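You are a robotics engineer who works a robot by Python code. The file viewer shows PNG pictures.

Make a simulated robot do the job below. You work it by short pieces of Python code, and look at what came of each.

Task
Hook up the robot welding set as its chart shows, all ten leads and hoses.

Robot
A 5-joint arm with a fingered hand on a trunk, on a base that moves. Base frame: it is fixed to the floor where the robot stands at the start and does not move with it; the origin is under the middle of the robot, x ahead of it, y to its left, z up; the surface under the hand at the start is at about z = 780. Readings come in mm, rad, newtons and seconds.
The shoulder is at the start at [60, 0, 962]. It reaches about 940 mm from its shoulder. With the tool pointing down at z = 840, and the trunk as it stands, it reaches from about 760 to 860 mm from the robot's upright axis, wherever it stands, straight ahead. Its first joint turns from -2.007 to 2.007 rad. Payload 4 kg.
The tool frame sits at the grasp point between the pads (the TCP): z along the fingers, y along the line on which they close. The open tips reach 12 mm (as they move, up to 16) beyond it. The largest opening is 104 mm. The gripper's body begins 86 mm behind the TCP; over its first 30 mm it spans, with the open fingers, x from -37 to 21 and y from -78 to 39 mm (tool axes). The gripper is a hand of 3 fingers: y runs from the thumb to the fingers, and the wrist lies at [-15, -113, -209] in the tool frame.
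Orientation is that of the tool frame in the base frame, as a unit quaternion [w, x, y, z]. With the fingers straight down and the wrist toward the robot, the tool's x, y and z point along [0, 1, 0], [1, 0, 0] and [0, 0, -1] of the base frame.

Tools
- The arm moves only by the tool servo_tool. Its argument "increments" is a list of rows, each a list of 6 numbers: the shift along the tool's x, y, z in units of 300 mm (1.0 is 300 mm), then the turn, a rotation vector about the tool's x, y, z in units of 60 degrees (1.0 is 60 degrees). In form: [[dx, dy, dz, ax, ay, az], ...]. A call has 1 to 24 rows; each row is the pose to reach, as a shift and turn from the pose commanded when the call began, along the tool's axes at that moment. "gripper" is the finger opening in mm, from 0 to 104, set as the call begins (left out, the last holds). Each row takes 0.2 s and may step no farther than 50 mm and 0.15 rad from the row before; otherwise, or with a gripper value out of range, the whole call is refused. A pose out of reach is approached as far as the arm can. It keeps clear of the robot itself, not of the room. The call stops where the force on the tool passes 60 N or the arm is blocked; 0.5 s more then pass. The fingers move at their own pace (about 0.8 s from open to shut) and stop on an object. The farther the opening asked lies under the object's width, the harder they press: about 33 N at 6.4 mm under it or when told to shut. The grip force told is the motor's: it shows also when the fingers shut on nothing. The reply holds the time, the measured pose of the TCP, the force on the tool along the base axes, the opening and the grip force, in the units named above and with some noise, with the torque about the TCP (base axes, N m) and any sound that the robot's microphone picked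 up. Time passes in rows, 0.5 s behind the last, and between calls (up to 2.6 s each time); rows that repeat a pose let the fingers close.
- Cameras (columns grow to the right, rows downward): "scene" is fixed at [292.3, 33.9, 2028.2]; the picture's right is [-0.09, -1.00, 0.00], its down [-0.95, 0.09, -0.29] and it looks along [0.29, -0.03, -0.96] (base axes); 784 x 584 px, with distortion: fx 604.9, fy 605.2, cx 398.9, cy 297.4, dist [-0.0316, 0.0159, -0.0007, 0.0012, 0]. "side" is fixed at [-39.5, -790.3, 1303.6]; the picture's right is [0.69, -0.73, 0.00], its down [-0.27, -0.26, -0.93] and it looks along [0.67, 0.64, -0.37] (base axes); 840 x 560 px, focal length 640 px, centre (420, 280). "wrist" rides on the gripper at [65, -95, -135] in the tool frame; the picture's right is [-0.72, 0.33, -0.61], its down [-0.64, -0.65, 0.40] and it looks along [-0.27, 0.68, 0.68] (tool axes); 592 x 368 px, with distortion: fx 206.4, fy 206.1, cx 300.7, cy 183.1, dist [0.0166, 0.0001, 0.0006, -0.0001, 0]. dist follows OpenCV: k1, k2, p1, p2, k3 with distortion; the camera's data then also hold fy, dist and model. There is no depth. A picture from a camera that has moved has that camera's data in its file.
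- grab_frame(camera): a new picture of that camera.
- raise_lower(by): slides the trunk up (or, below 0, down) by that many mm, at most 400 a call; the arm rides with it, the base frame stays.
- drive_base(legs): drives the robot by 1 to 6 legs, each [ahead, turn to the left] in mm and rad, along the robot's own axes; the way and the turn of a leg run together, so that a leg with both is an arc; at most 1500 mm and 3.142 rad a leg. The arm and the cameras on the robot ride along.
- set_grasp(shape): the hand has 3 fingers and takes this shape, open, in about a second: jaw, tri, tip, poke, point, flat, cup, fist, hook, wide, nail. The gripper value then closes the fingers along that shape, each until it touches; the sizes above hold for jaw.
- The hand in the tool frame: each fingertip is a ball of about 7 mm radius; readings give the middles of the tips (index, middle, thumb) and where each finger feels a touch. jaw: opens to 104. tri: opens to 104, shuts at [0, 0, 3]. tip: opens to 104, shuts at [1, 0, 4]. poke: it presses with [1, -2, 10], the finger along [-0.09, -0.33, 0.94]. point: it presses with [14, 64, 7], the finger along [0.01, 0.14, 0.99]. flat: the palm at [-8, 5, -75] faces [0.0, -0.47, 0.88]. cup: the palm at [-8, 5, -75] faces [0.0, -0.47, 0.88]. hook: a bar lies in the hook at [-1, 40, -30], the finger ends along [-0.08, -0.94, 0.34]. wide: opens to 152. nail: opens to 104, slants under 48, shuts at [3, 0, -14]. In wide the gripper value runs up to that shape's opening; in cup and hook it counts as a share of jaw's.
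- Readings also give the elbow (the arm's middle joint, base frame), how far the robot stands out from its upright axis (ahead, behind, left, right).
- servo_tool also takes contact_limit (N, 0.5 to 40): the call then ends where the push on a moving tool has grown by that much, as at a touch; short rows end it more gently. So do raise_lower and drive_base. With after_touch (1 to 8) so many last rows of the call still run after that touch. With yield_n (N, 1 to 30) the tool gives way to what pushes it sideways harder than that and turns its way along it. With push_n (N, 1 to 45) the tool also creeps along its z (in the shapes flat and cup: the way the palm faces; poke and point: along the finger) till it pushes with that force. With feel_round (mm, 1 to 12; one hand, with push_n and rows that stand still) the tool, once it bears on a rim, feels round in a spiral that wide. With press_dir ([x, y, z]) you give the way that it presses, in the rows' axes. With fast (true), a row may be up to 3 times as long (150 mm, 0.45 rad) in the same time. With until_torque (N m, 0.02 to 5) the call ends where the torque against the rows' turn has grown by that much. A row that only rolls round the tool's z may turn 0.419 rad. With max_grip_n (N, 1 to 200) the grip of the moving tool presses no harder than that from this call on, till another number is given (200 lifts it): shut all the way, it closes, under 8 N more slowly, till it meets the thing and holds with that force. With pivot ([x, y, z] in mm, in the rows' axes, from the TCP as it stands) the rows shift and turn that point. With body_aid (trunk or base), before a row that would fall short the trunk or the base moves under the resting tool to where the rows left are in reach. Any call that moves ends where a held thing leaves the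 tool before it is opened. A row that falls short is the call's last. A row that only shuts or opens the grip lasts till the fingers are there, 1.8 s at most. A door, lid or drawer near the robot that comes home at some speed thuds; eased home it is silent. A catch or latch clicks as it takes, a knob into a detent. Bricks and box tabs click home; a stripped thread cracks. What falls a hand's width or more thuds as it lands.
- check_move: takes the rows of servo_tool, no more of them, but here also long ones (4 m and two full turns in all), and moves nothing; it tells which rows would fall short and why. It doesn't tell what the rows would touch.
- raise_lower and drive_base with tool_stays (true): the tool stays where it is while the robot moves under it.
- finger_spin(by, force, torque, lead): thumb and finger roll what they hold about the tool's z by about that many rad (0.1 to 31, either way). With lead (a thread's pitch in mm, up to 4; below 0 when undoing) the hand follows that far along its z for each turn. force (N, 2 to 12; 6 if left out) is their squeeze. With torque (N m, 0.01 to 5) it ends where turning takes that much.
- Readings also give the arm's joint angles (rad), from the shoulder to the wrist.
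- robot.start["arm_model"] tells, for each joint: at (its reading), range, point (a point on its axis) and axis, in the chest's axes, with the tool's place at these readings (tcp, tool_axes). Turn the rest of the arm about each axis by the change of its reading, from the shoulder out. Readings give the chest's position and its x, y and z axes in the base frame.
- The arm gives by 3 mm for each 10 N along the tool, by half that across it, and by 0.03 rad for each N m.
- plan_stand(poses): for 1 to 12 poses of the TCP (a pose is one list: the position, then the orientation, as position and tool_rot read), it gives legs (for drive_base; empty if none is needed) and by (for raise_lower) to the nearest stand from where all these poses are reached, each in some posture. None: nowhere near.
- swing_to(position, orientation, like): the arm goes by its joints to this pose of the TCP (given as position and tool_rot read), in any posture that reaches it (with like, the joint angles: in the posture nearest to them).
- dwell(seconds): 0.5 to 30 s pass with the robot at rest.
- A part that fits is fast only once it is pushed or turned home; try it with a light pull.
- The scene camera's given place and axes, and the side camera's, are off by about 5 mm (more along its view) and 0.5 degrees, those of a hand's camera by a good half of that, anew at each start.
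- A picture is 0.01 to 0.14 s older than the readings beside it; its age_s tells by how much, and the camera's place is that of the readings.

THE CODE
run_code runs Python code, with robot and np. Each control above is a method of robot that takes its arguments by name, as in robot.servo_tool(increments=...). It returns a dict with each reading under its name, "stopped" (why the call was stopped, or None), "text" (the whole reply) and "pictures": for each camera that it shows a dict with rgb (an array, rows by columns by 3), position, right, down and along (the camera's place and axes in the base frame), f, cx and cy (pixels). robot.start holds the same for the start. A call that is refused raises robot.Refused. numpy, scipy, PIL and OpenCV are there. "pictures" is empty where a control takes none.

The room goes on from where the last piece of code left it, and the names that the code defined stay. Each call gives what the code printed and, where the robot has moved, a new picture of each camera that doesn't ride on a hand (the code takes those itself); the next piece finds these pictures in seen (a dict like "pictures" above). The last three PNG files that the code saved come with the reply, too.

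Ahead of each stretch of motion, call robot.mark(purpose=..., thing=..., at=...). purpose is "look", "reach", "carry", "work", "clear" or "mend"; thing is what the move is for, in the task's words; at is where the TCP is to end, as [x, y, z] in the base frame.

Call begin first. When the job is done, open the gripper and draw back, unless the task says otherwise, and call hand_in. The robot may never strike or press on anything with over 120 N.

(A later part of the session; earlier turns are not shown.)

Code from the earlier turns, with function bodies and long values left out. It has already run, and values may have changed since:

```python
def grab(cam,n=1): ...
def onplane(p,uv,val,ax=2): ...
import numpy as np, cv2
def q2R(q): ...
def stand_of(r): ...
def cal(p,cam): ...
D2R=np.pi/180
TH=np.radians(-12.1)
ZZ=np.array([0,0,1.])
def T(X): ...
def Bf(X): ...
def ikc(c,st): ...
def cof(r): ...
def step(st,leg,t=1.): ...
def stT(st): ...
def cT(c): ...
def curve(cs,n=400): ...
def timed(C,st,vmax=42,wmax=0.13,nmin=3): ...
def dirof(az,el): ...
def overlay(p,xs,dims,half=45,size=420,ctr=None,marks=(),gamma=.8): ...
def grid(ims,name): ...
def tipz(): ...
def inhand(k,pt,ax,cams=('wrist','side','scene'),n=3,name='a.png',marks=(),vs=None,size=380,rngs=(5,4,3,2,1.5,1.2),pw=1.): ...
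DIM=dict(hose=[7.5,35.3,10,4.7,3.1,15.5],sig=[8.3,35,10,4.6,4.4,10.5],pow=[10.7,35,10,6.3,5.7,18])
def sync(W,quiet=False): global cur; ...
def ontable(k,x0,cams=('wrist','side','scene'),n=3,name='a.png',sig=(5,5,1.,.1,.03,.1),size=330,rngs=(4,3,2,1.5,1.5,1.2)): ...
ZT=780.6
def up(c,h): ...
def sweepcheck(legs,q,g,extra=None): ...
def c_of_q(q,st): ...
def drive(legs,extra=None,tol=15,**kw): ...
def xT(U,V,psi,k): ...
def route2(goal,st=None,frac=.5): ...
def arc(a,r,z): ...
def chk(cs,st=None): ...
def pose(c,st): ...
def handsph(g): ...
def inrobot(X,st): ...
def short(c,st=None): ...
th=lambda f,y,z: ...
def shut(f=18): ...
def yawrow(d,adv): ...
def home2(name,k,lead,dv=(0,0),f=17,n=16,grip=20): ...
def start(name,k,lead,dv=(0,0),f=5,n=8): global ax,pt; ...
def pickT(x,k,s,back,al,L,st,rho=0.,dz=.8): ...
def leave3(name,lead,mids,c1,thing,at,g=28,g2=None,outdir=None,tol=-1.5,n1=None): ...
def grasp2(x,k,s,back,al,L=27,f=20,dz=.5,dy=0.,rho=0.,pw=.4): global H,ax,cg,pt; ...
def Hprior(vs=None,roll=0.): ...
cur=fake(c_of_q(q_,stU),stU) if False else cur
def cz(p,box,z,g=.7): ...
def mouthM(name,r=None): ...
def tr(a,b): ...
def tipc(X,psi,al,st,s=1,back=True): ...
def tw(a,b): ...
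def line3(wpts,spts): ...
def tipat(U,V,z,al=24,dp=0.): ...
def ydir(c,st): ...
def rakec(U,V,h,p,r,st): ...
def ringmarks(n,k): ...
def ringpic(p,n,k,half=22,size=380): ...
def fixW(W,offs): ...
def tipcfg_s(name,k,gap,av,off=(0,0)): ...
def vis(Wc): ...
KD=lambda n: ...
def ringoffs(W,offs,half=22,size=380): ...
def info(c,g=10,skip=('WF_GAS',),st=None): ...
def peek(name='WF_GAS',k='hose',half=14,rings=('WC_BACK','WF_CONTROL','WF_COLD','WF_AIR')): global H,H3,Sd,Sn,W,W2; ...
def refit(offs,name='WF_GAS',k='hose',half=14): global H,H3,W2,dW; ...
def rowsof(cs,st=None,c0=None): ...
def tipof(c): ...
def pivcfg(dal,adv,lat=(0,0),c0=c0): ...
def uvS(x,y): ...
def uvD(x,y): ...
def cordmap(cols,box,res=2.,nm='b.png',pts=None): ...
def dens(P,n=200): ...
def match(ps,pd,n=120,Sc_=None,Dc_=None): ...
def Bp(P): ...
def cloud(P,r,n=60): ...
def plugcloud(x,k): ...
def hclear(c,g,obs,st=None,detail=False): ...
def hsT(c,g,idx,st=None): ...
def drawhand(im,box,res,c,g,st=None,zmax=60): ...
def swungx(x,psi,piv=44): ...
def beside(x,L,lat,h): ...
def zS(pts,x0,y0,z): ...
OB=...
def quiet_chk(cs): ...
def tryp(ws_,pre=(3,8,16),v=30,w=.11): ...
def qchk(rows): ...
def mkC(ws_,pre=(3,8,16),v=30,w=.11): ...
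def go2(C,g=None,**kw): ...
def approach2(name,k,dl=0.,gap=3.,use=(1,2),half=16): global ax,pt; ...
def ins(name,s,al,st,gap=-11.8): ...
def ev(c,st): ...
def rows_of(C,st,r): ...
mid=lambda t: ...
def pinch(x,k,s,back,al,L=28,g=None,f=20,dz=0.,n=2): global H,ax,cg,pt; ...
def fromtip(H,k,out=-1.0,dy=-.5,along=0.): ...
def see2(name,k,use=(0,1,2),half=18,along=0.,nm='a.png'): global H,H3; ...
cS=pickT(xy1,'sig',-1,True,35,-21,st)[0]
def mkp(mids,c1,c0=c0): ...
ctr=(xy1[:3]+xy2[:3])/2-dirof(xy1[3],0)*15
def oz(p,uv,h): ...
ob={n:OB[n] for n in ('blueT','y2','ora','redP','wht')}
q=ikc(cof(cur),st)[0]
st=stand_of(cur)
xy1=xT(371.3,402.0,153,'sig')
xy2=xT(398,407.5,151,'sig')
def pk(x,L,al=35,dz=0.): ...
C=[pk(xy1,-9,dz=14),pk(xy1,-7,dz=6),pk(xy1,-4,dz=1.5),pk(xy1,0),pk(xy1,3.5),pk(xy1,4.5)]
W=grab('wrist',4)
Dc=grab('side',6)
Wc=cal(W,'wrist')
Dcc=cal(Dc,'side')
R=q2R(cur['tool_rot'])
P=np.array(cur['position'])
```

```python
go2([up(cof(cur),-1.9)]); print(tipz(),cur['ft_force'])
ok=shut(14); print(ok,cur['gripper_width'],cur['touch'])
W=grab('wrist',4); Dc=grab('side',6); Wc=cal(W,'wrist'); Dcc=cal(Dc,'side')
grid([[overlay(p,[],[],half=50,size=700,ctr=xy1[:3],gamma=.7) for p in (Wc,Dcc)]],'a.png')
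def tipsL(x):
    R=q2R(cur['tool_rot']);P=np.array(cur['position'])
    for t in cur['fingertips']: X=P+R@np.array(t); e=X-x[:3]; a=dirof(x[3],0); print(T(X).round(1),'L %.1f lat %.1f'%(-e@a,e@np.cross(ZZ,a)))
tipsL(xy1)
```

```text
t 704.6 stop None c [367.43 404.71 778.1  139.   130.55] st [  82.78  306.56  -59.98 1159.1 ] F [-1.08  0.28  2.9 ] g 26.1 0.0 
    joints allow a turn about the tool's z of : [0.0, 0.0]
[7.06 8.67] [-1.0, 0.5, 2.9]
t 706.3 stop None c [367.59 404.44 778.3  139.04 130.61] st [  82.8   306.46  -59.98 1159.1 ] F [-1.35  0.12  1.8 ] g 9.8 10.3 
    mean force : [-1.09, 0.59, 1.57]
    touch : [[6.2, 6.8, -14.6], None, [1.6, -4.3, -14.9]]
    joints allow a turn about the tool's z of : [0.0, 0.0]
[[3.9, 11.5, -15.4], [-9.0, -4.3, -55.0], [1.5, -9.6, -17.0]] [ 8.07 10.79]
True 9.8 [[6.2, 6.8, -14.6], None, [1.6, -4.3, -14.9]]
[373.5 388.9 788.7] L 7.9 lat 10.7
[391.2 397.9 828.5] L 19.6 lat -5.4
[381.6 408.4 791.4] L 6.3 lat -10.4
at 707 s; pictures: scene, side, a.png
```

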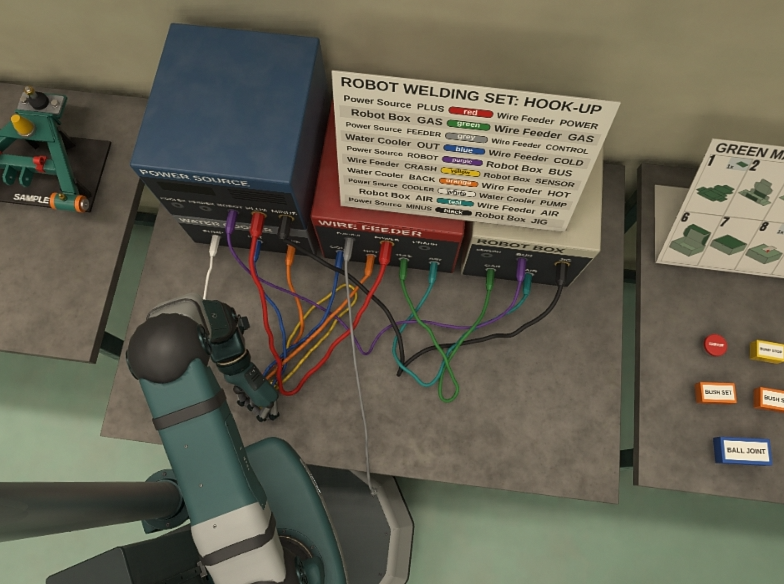

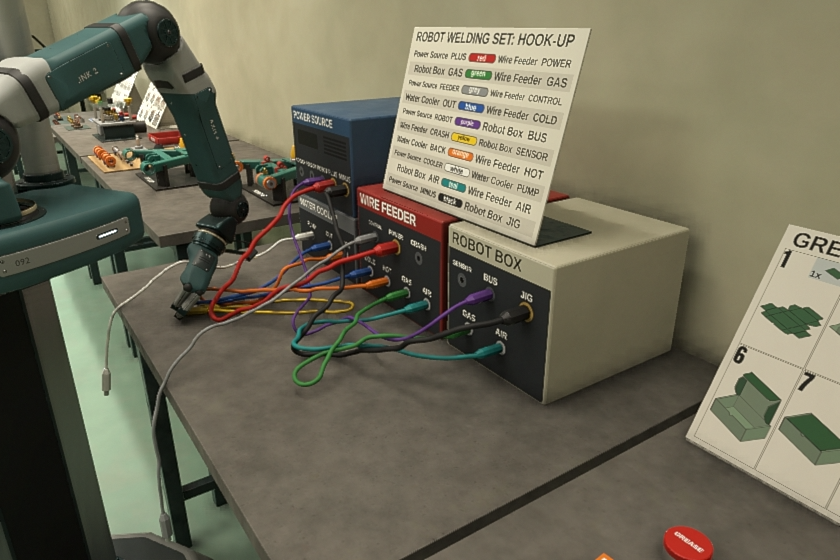

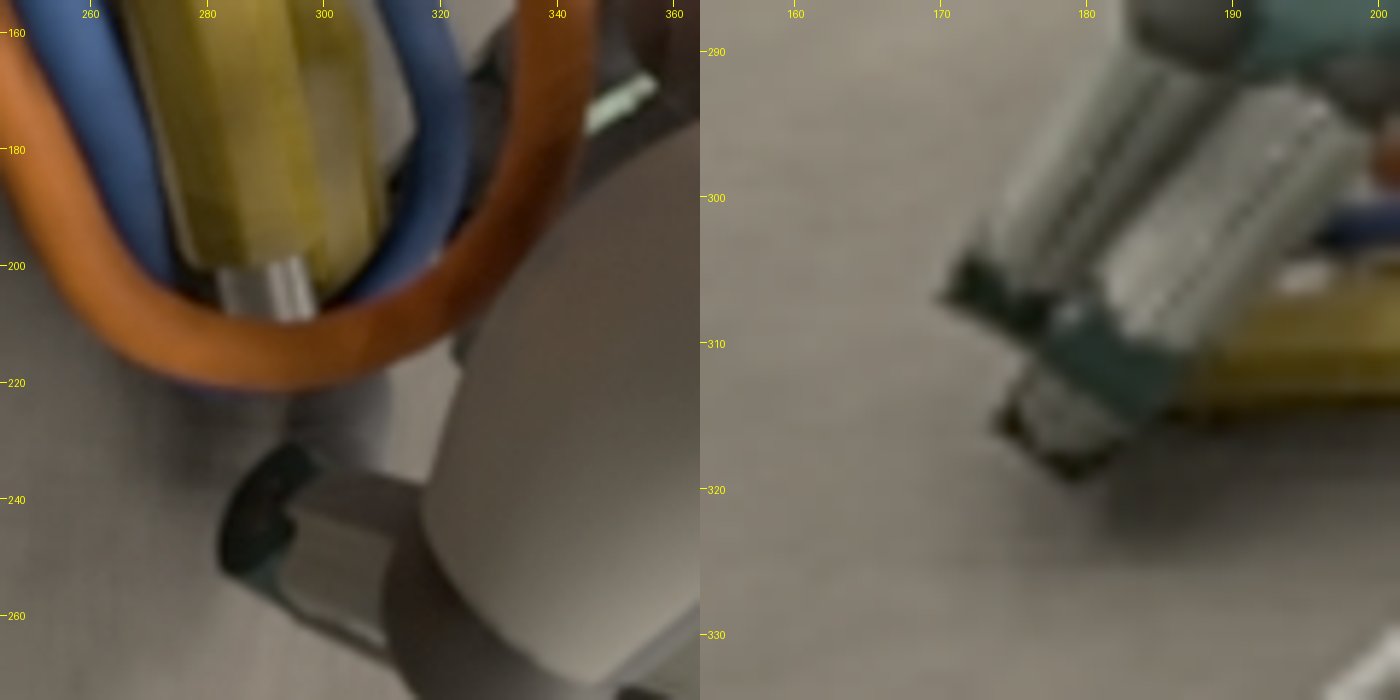

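```python
st=stand_of(cur); c0=cof(cur); a1=dirof(xy1[3],0); r1=np.cross(ZZ,a1)
def off(c,f,l,h=0.): return c+np.r_[a1*f+r1*l+ZZ*h,0,0]
C=[off(c0,f,l,h) for f,l,h in ((2,0,.5),(7,0,1),(14,0,1.2),(22,0,1.2),(30,0,1.2),(38,0,1.2),(44,0,1.2),(47,0,1.2))]
C2=[off(c0,f,l,1.2) for f,l in ((54,3),(62,10),(69,20),(74,31),(77,40),(78,45))]
for c in (C[-1],C2[-1]): print(info(c,10,skip=()))
print(qchk(rowsof(C+C2)))
robot.mark(purpose='work',thing='yellow plug, drawn out from under the hoses',at=C2[-1][:3].tolist())
go2(C)
W=grab('wrist',4); Dc=grab('side',6)
cz(W,(100,40,450,330),4,.7).save('a.png'); cz(Dc,(130,260,370,345),6,.7).save('b.png'); tipsL(xy1)
```

```text
(array([325.7, 425.8, 779.5, 139. , 130.6]), 're 472 m 0.29', [('tips', 2.8), ('table', 3.5), ('WC_OUT', 149.5)])
(array([277.7, 399.8, 779.5, 139. , 130.6]), 're 424 m 0.26', [('tips', 2.8), ('table', 3.5), ('WC_OUT', 195.7)])
every row is in reach
t 708.5 stop None c [326.37 426.9  778.7  139.21 130.74] st [  82.9   306.49  -59.98 1159.1 ] F [-0.2  -0.96  0.4 ] g 5.9 6.2 
    touch : [[4.9, 5.8, -13.4], None, [3.3, -3.7, -13.0]]
    joints allow a turn about the tool's z of : [0.0, 0.0]
[332.5 414.  788.5] L -40.0 lat 6.9
[351.8 420.8 832.5] L -25.9 lat -7.9
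[340.1 431.9 790.4] L -41.4 lat -12.5
at 709 s; pictures: scene, side, a.png, b.png
```

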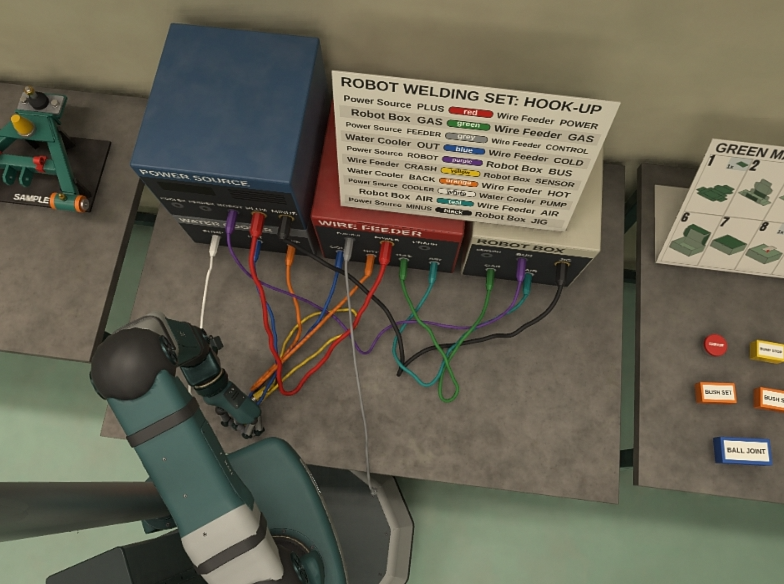

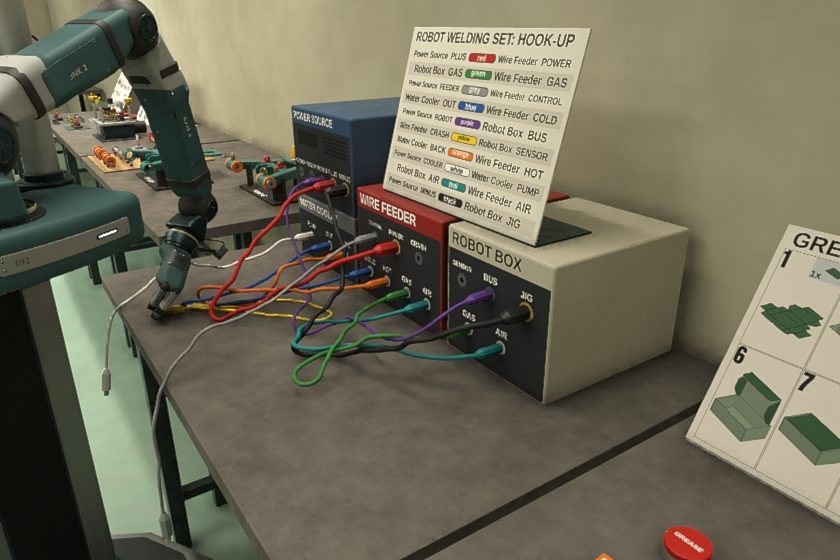

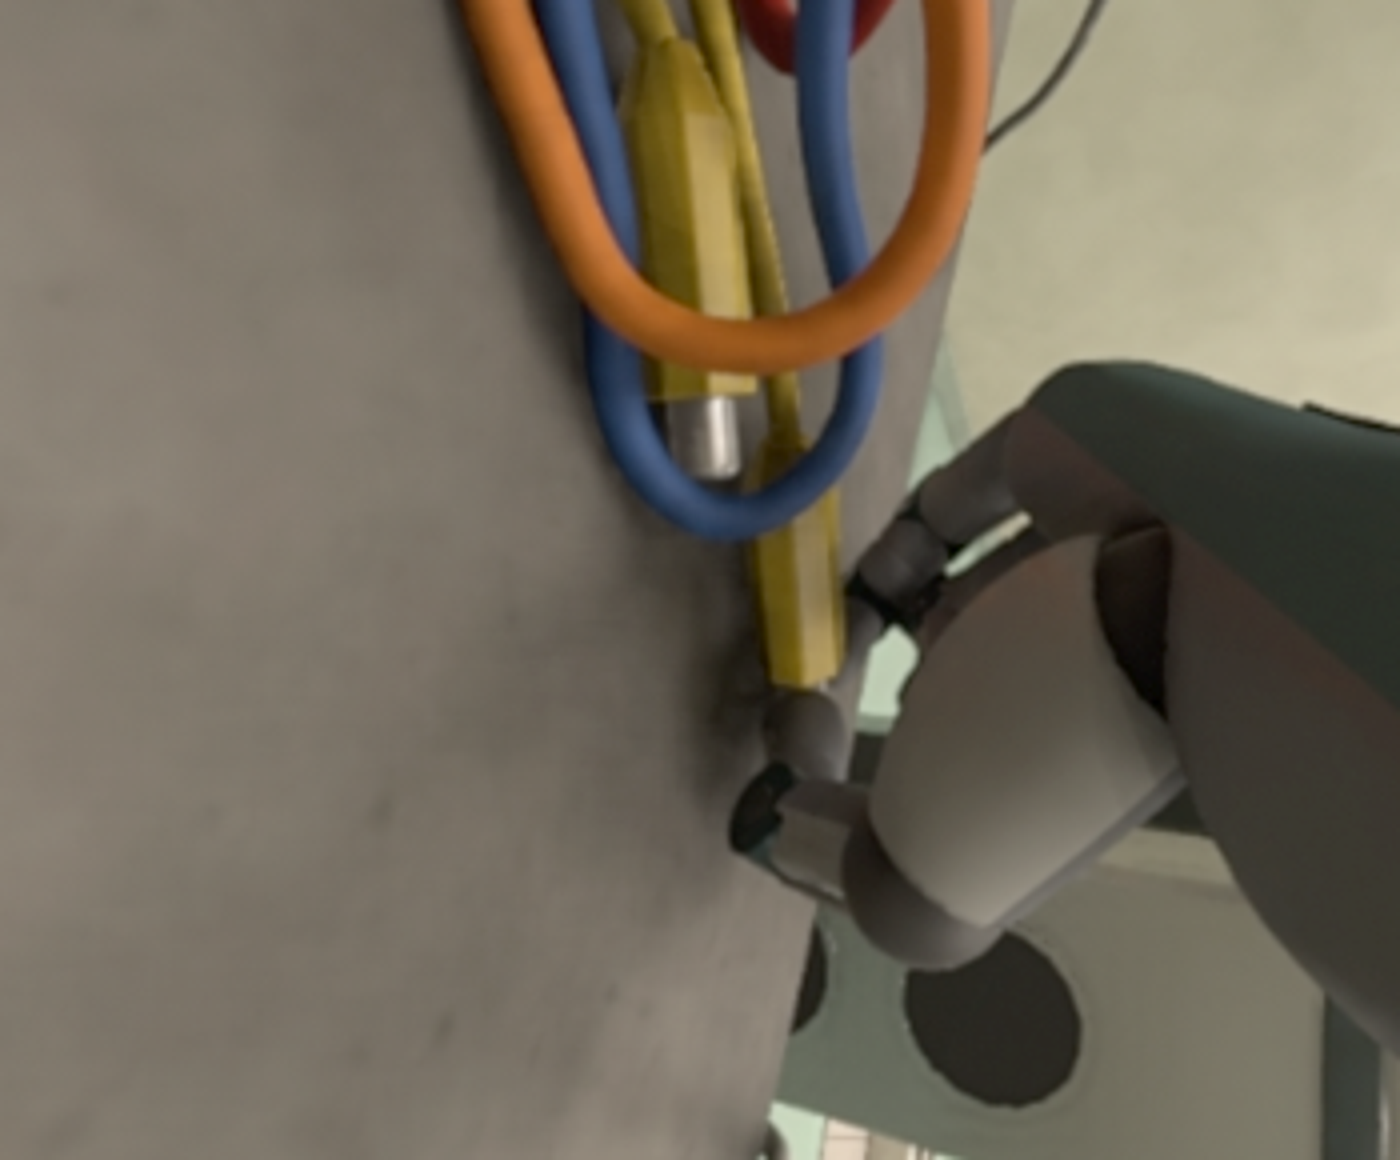

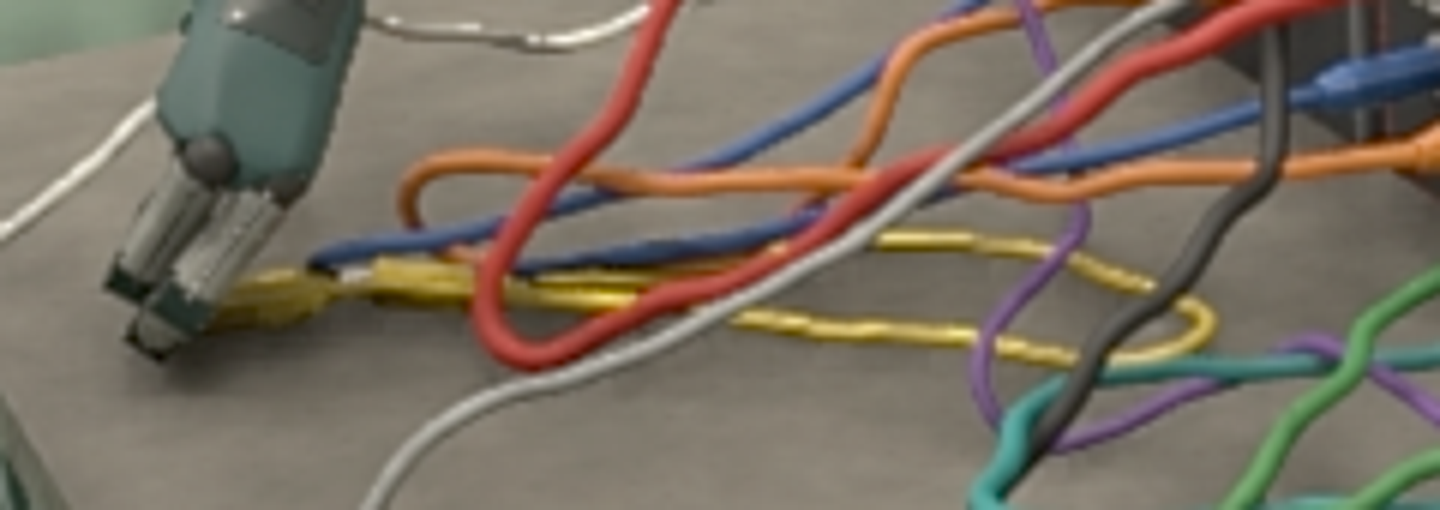

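```python
c1=cof(cur)
C2=[off(c1,f,l,0) for f,l in ((2,0),(8,2),(15,8),(21,16),(26,25),(29,32),(30,35))]
print(info(C2[-1],10,skip=()),qchk(rowsof(C2)))
go2(C2)
W=grab('wrist',4); Dc=grab('side',6)
cz(W,(100,0,450,290),4,.7).save('a.png'); cz(Dc,(130,260,370,345),6,.7).save('b.png'); tipsL(xy1)
```

```text
(array([283.7, 409.3, 778.7, 139.2, 130.7]), 're 435 m 0.24', [('tips', 2.0), ('table', 2.6), ('WC_OUT', 191.9)]) every row is in reach
t 710.2 stop None c [282.81 407.74 779.8  138.98 130.69] st [  82.9   306.49  -59.98 1159.1 ] F [-0.53  0.09  0.8 ] g 5.8 6.3 
    touch : [[4.9, 5.3, -12.5], None, [2.8, -3.5, -13.9]]
    joints allow a turn about the tool's z of : [0.0, 0.0]
[289.5 395.1 789.6] L -69.8 lat 43.3
[308.3 402.7 833.7] L -56.5 lat 28.0
[294.9 414.9 791.2] L -73.9 lat 23.2
at 710 s; pictures: scene, side, a.png, b.png
```

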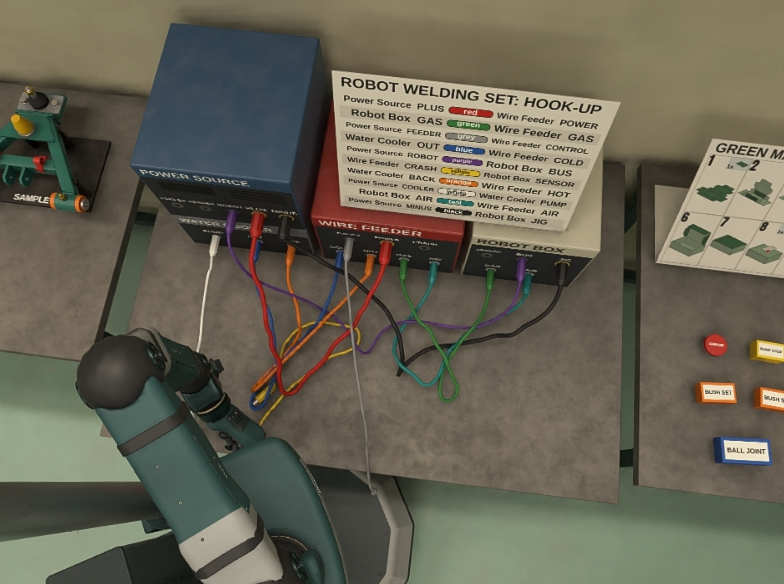

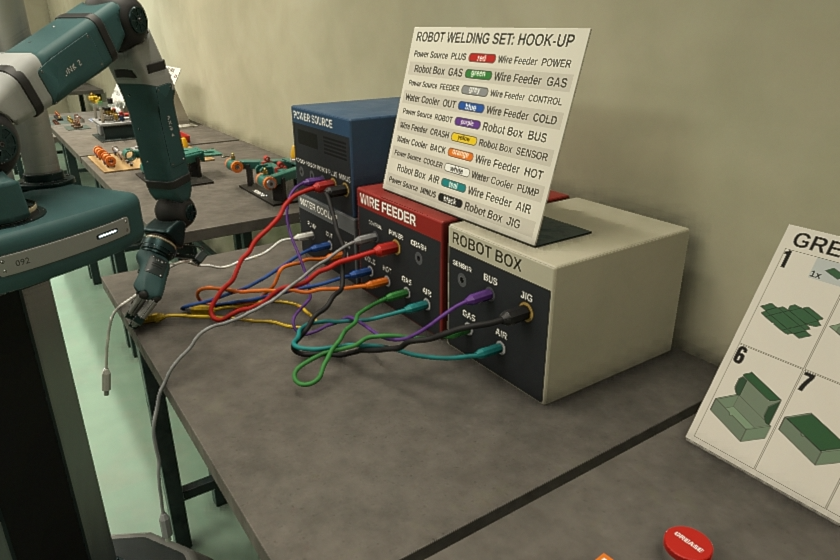

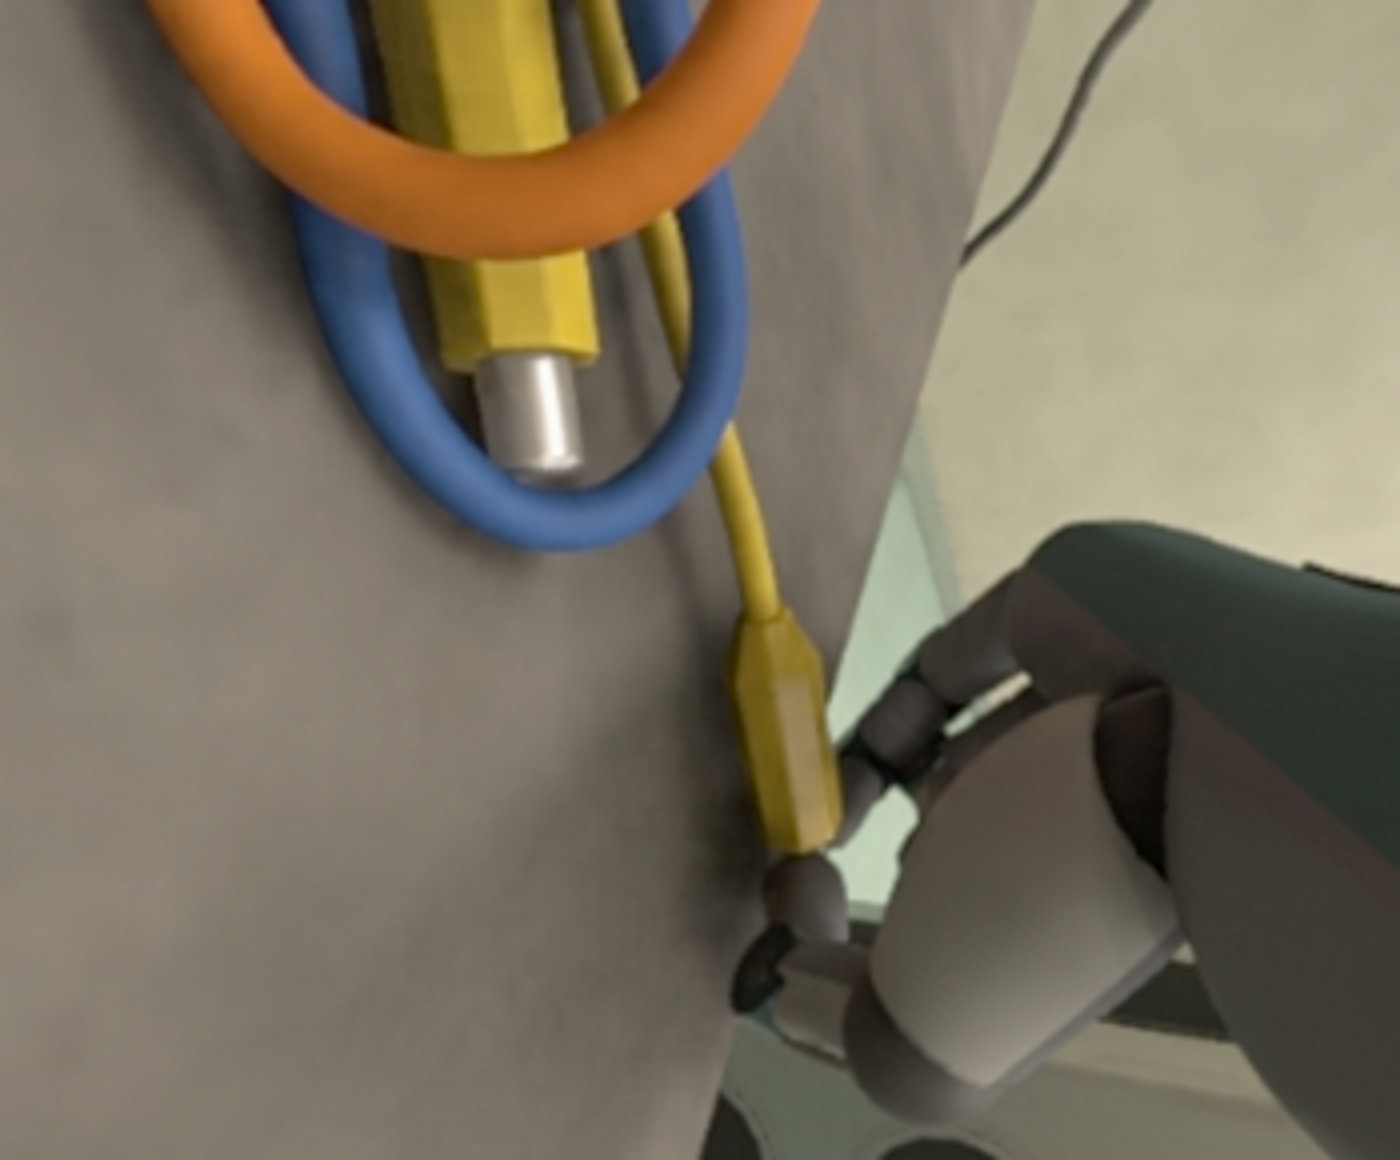

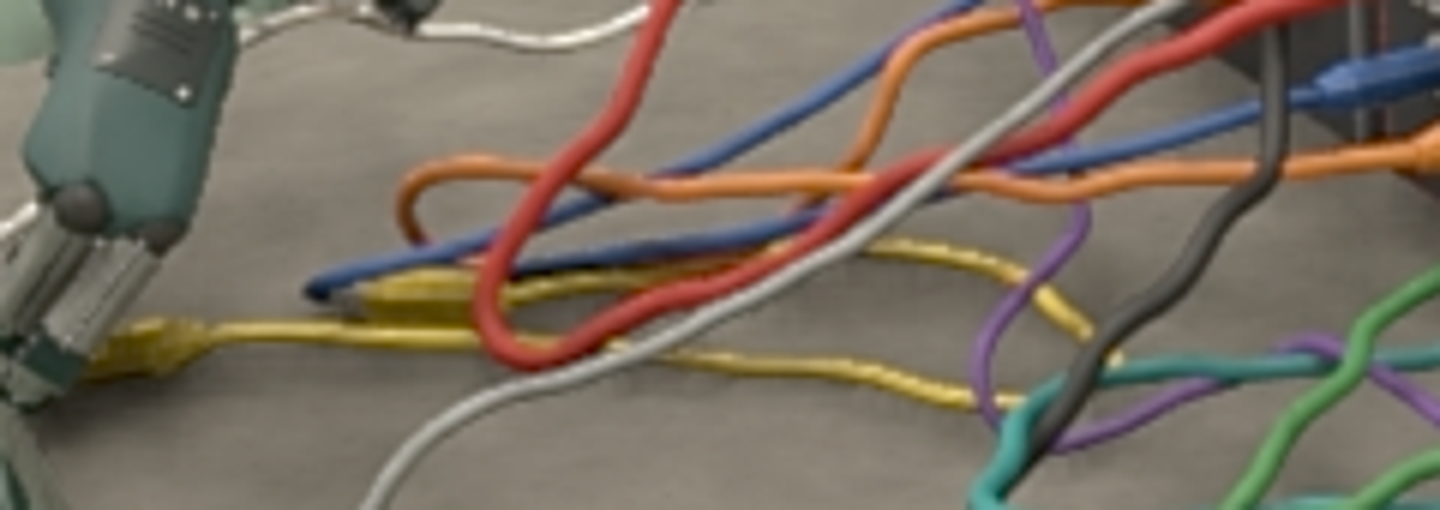

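```python
c1=cof(cur); a2=dirof(163*D2R+TH if abs(TH)<1 else (163+TH)*D2R,0); print(T(a2))
robot.mark(purpose='reach',thing='yellow plug, by its body',at=(c1[:3]-a2*34).tolist())
go2([c1+np.r_[ZZ*.3,0,0],c1+np.r_[-a2*3+ZZ*.5,0,0],c1+np.r_[-a2*7+ZZ*.5,0,0]],g=29)
x0=xT(298,403,161,'sig')
o=ontable('sig',x0,cams=('wrist','side')); print(type(o)); 
```

```text
[-0.96  0.29  0.  ]
t 711.8 stop None c [289.16 406.75 779.5  139.11 130.6 ] st [  83.11  306.43  -59.98 1159.1 ] F [ 0.2   0.04 -0.2 ] g 29.9 0.0 
    joints allow a turn about the tool's z of : [0.0, 0.0]
  fit face [315.17 406.01 790.2 ] az 146.4 el 2.0 roll 17 n [104, 32] med 0.48 sd [0.29 0.16 0.17] [0.58 0.34] 
  sync [ 0.39  0.49 -0.75]
<class 'numpy.ndarray'>
at 712 s; pictures: scene, side, a.png
```

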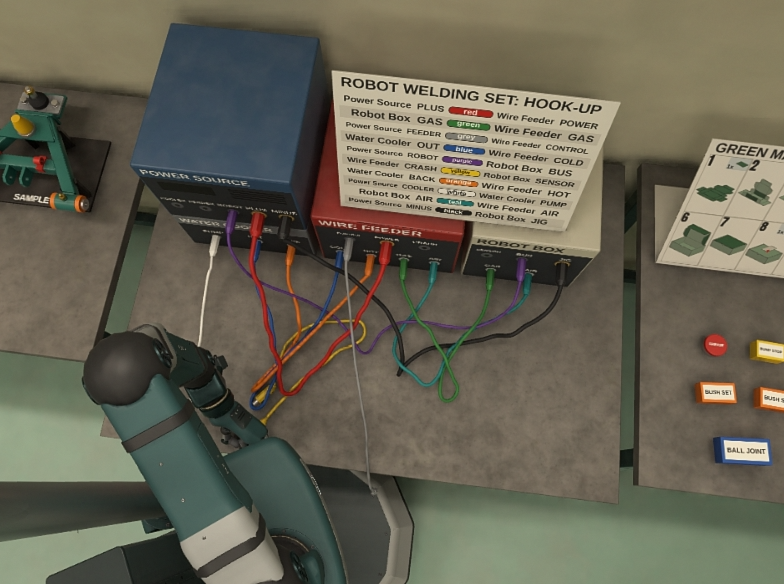

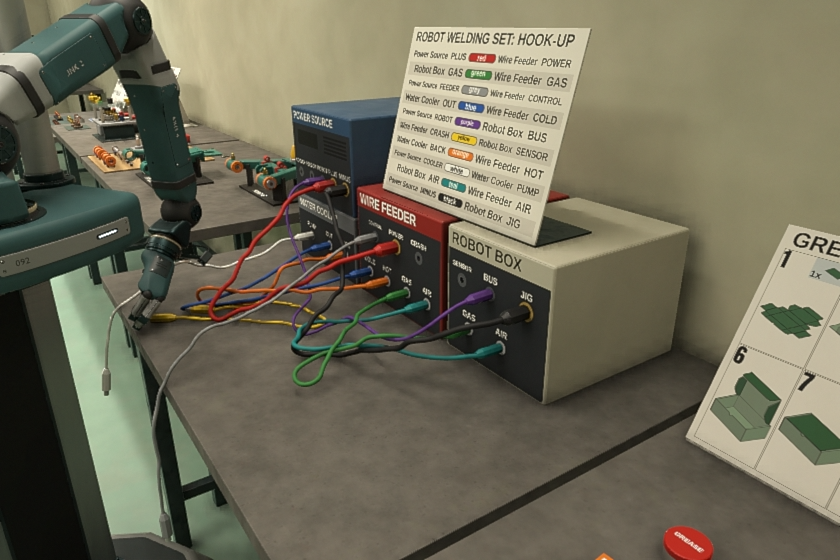

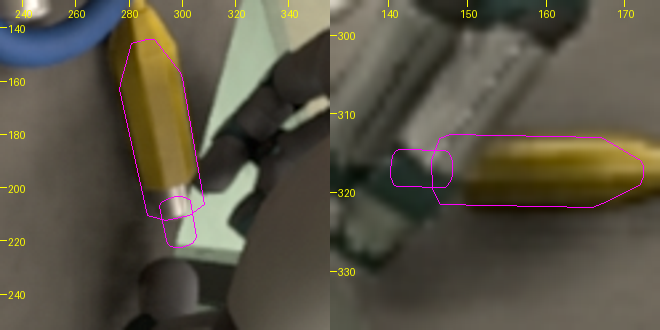

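```python
W=grab('wrist',4); Wc=cal(W,'wrist')
print(oz(Wc,(298,201),8),oz(Wc,(282,128),8))
f_=onplane(Wc,(298,201),ZT+8); n_=onplane(Wc,(282,128),ZT+8); d_=T(f_-n_); print(np.linalg.norm(d_),np.degrees(np.arctan2(d_[1],d_[0])))
x0=xT(T(f_)[0],T(f_)[1],np.degrees(np.arctan2(d_[1],d_[0])),'sig')
xa=ontable('sig',x0,cams=('wrist','side'),size=600); tipsL(xa)
```

```text
[313.1 400.6 788.6] [363.3 374.7 788.6]
56.461997029684106 152.60700634168765
  fit face [323.14 400.65 789.7 ] az 147.4 el 1.6 roll 11 n [157, 43] med 0.60 sd [0.24 0.15 0.14] [0.51 0.3 ] 
  sync [0. 0. 0.]
[292.6 383.7 788.8] L -16.6 lat 30.7
[309.6 405.3 822.9] L -13.9 lat 3.3
[305.3 425.1 790.3] L -28.2 lat -11.0
at 712 s; pictures: a.png
```

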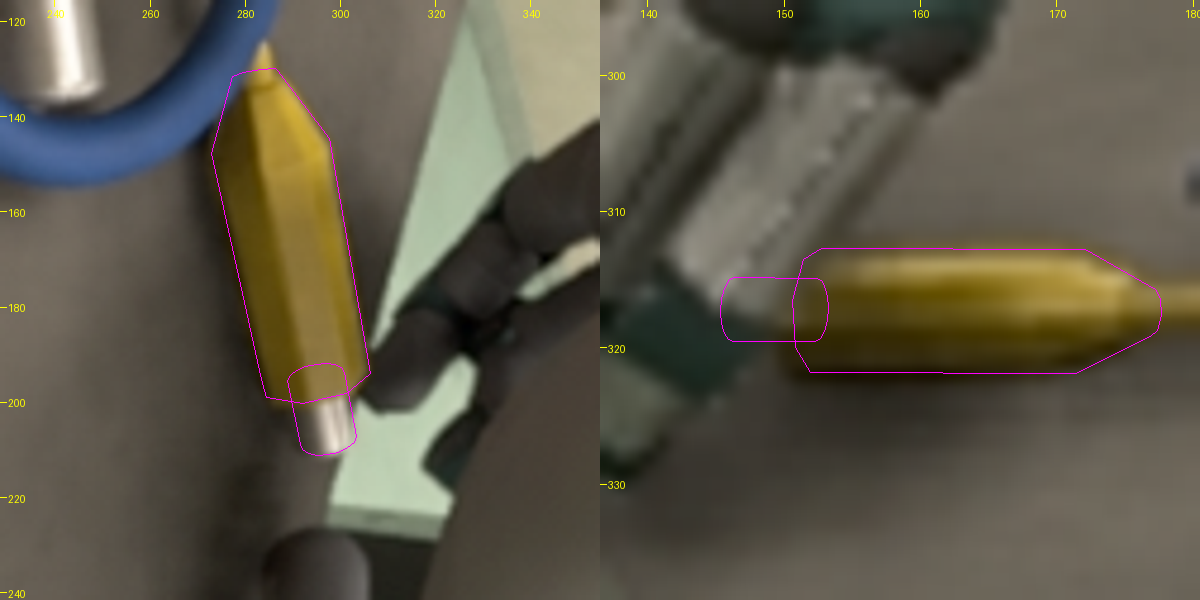

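```python
xa=xT(320.5,401.3,149,'sig')
OB['blueT']=cloud(np.array([(500,372,815),(460,368,812),(437,370,810),(405,383,805),(389,388,801),(375,399,793),(378,408,789),(389,413,786),(410,412,786),(431,402,786),(451,388,787),(500,357,803)],float),4.6,90)
xy2=xT(392,398,158,'sig'); OB['y2']=plugcloud(xy2,'sig'); ob={n:OB[n] for n in ('blueT','y2','ora','redP','red','wht')}
C=[pk(xa,L,dz=dz) for L,dz in ((-17,.6),(-7,.6),(5,.3),(16,0),(24,-.4),(28,-.6))]
for c in C: print(cT(c).round(1),hclear(c,29,ob))
print(qchk(rowsof(C)),np.degrees(pickT(xa,'sig',-1,True,35,28,stand_of(cur))[1]))
go2(C); tipsL(xa); print(cur['ft_force'])
xa2=ontable('sig',xa,cams=('wrist','side'),size=600); tipsL(xa2)
```

```text
[296.4 412.5 779.1 139.1 130.7] {'blueT': (42.7, 36), 'y2': (51.4, 36), 'ora': (42.5, 37), 'redP': (71.9, 35), 'red': (95.4, 35), 'wht': (47.3, 16)}
[305.1 407.7 779.1 139.1 130.7] {'blueT': (38.7, 36), 'y2': (45.9, 21), 'ora': (35.6, 38), 'redP': (64.0, 35), 'red': (87.0, 35), 'wht': (56.4, 16)}
[315.5 401.9 778.8 139.1 130.7] {'blueT': (29.8, 20), 'y2': (36.3, 20), 'ora': (28.7, 38), 'redP': (53.6, 36), 'red': (77.2, 35), 'wht': (67.3, 16)}
[325.1 396.6 778.5 139.1 130.7] {'blueT': (18.6, 17), 'y2': (26.9, 17), 'ora': (21.5, 21), 'redP': (43.9, 36), 'red': (68.6, 35), 'wht': (77.4, 16)}
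[332.  392.7 778.1 139.1 130.7] {'blueT': (11.2, 17), 'y2': (19.0, 17), 'ora': (13.8, 21), 'redP': (37.1, 36), 'red': (62.5, 35), 'wht': (84.4, 16)}
[335.5 390.8 777.9 139.1 130.7] {'blueT': (7.4, 14), 'y2': (15.3, 17), 'ora': (10.2, 21), 'redP': (33.9, 36), 'red': (59.6, 35), 'wht': (87.5, 16)}
every row is in reach 6.070202806754043
t 713.5 stop None c [335.48 390.6  778.   139.36 130.35] st [  82.99  306.51  -59.98 1159.1 ] F [ 0.01  0.41 -0.5 ] g 29.9 0.1 
    joints allow a turn about the tool's z of : [0.0, 0.0]
[335.  366.9 788. ] L 30.2 lat 22.0
[355.3 385.6 822. ] L 37.9 lat -4.5
[354.6 407.5 789.2] L 26.1 lat -22.9
[0.1, 0.4, -0.5]
  fit face [319.81 399.07 789.48] az 149.0 el -1.1 roll 17 n [44, 27] med 0.45 sd [0.25 0.3  0.13] [0.93 0.37] 
  sync [-0.4  -0.7   0.17]
[334.6 366.2 788.2] L 29.6 lat 20.6
[354.8 384.9 822.2] L 37.2 lat -5.9
[354.2 406.8 789.4] L 25.5 lat -24.4
at 713 s; pictures: scene, side, a.png
```

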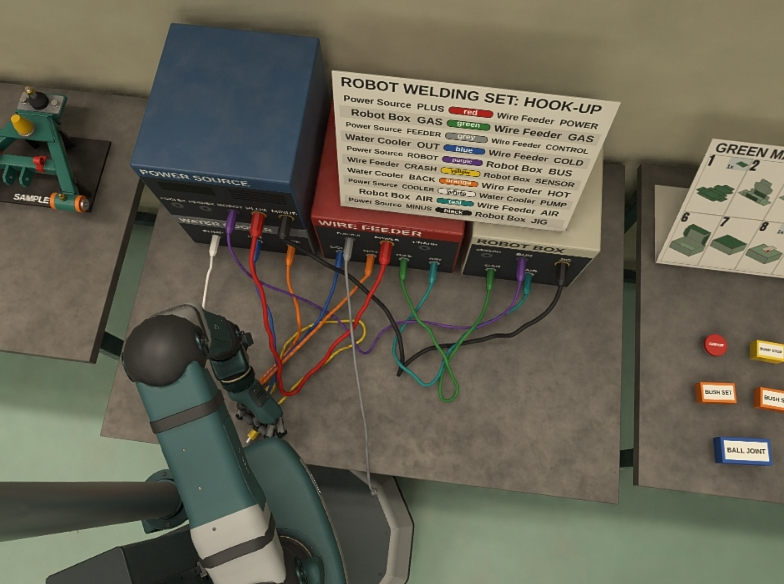

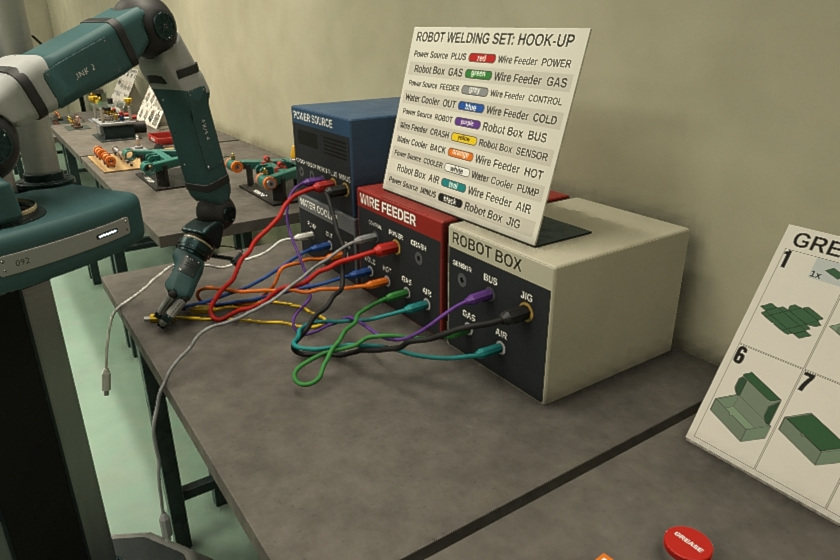

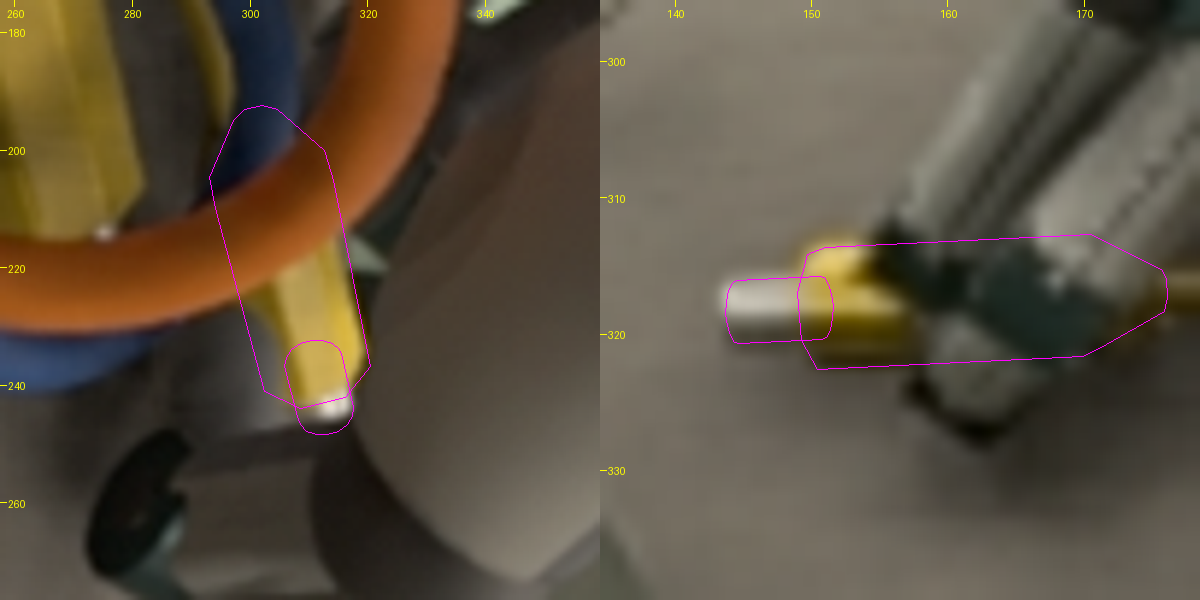

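```python
ok=shut(20); W=grab('wrist',5); sync(W,True)
x=xa2.copy(); x[4]=0; L=29
R=q2R(cur['tool_rot']); P=np.array(cur['position']); ax=R.T@dirof(x[3],0); pt=R.T@(x[:3]-P); t_=np.array(cur['fingertips']); pt[1]+=(t_[0,1]+t_[2,1])/2-(pt-ax*L)[1]
print(ok,pt,ax,cur['gripper_width'],cur['finger_force']); tipsL(xa2)
H=inhand('sig',pt,ax,cams=('wrist','side','scene'))
print(H[0],H[1])
```

```text
t 715.2 stop None c [335.59 390.52 778.1  139.36 130.33] st [  82.97  306.6   -59.98 1159.1 ] F [-0.18  0.37  1.9 ] g 11.7 8.7 
    mean force : [-0.19, -0.21, 0.87]
    touch : [[1.9, 6.9, -12.5], None, [1.5, -8.7, -8.6]]
    joints allow a turn about the tool's z of : [0.0, 0.0]
[[2.6, 11.8, -14.2], [-9.4, -4.4, -52.9], [2.3, -15.3, -15.3]] [7.58 8.65]
True [-20.99  -4.82   1.07] [-0.81 -0.11  0.57] 11.7 8.7
[339.5 374.8 788.4] L 29.4 lat 10.6
[357.6 384.2 826.9] L 40.1 lat -6.8
[351.3 399.2 789.5] L 26.9 lat -16.4
  fit face [322.21 400.55 788.82] az 143.9 el -2.8 roll 15 n [42, 22, 20] med 0.47 sd [0.19 0.28 0.17] [0.96 0.39] 
  in hand [-19.34  -4.24   0.71] [-0.772, -0.194, 0.605] offset y,out [ 2.63 -1.37] L 26.7
[-19.34  -4.24   0.71] [-0.77 -0.19  0.6 ]
at 715 s; pictures: scene, side, a.png
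```

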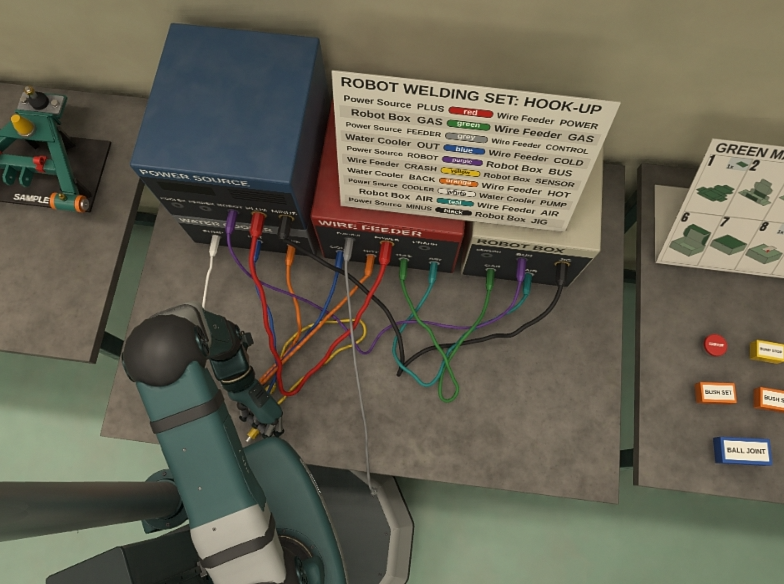

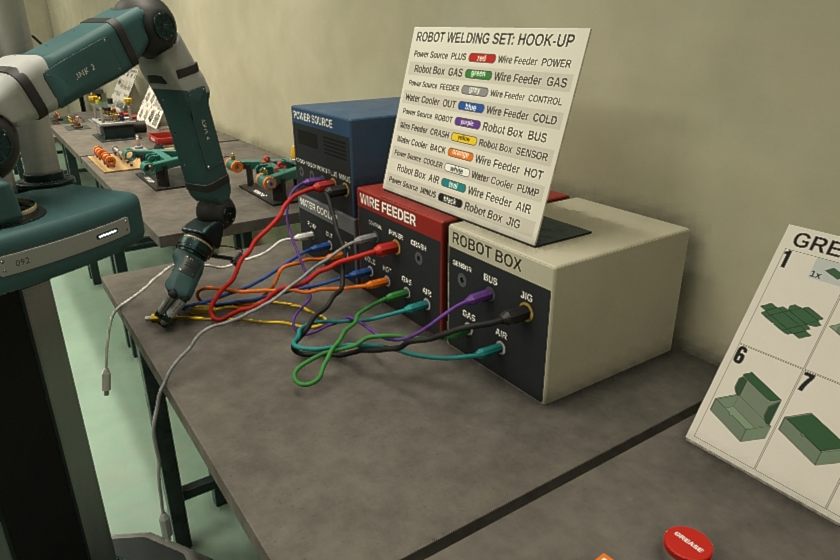

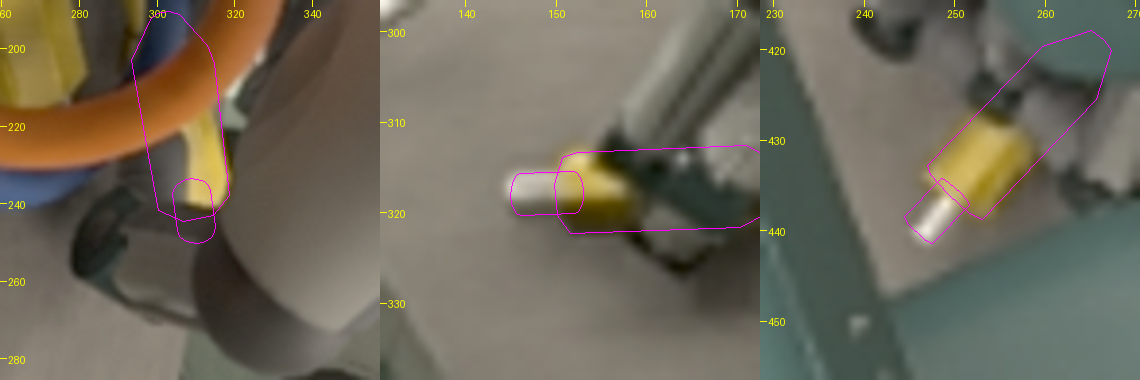

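```python
pt,ax=H[0],H[1]
c0=cof(cur); st=stand_of(cur)
def offT(c,dU,dV,dz): return c+np.r_[Bf(np.array([dU,dV,dz],float))-Bf(np.zeros(3)),0,0]
ws=[offT(c0,-2,3,2),offT(c0,-10,19,3),offT(c0,-17,38,5),offT(c0,-19,43,25),offT(c0,-24,46,55)]
C=list(timed(curve([c0]+ws),st,11,.1)); print(len(C))
for c in C: print(cT(c).round(0),hclear(c,12,ob),info(c,12,skip=())[1])
print(qchk(rowsof(C)))
```

```text
11
[333. 393. 780. 139. 130.] {'blueT': (9.0, 17), 'y2': (16.4, 17), 'ora': (14.1, 21), 'redP': (36.9, 36), 'red': (62.8, 35), 'wht': (90.6, 16)} re 461 m 0.41
[329. 400. 781. 139. 130.] {'blueT': (16.9, 17), 'y2': (25.0, 17), 'ora': (19.8, 21), 'redP': (42.7, 36), 'red': (68.5, 12), 'wht': (81.6, 16)} re 461 m 0.38
[325. 410. 781. 139. 130.] {'blueT': (26.7, 13), 'y2': (35.2, 13), 'ora': (25.3, 37), 'redP': (49.5, 35), 'red': (75.8, 12), 'wht': (70.3, 16)} re 462 m 0.34
[321. 419. 782. 139. 130.] {'blueT': (32.1, 11), 'y2': (42.3, 10), 'ora': (28.4, 37), 'redP': (56.1, 35), 'red': (83.8, 12), 'wht': (59.1, 16)} re 464 m 0.30
[318. 427. 787. 139. 130.] {'blueT': (32.9, 10), 'y2': (42.6, 10), 'ora': (33.6, 36), 'redP': (64.2, 35), 'red': (93.1, 12), 'wht': (50.4, 16)} re 465 m 0.27
[317. 431. 796. 139. 130.] {'blueT': (38.8, 9), 'y2': (48.7, 9), 'ora': (41.9, 36), 'redP': (71.3, 35), 'red': (101.0, 11), 'wht': (49.3, 16)} re 463 m 0.26
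[315. 433. 806. 139. 130.] {'blueT': (46.1, 9), 'y2': (55.7, 9), 'ora': (50.7, 35), 'redP': (78.2, 35), 'red': (107.9, 11), 'wht': (52.1, 16)} re 459 m 0.25
[314. 434. 816. 139. 130.] {'blueT': (54.0, 7), 'y2': (63.6, 9), 'ora': (59.1, 35), 'redP': (85.4, 12), 'red': (114.7, 10), 'wht': (56.5, 16)} re 455 m 0.24
[312. 435. 825. 139. 130.] {'blueT': (61.2, 6), 'y2': (70.7, 3), 'ora': (67.0, 35), 'redP': (91.8, 12), 'red': (121.0, 10), 'wht': (61.5, 16)} re 451 m 0.24
[312. 436. 831. 139. 130.] {'blueT': (65.6, 6), 'y2': (74.9, 3), 'ora': (72.1, 35), 'redP': (96.1, 12), 'red': (124.9, 9), 'wht': (65.2, 16)} re 449 m 0.23
[311. 436. 833. 139. 130.] {'blueT': (67.4, 6), 'y2': (76.7, 3), 'ora': (74.3, 35), 'redP': (97.9, 12), 'red': (126.5, 9), 'wht': (66.7, 16)} re 448 m 0.23
every row is in reach
at 715 s; pictures: scene, side
```

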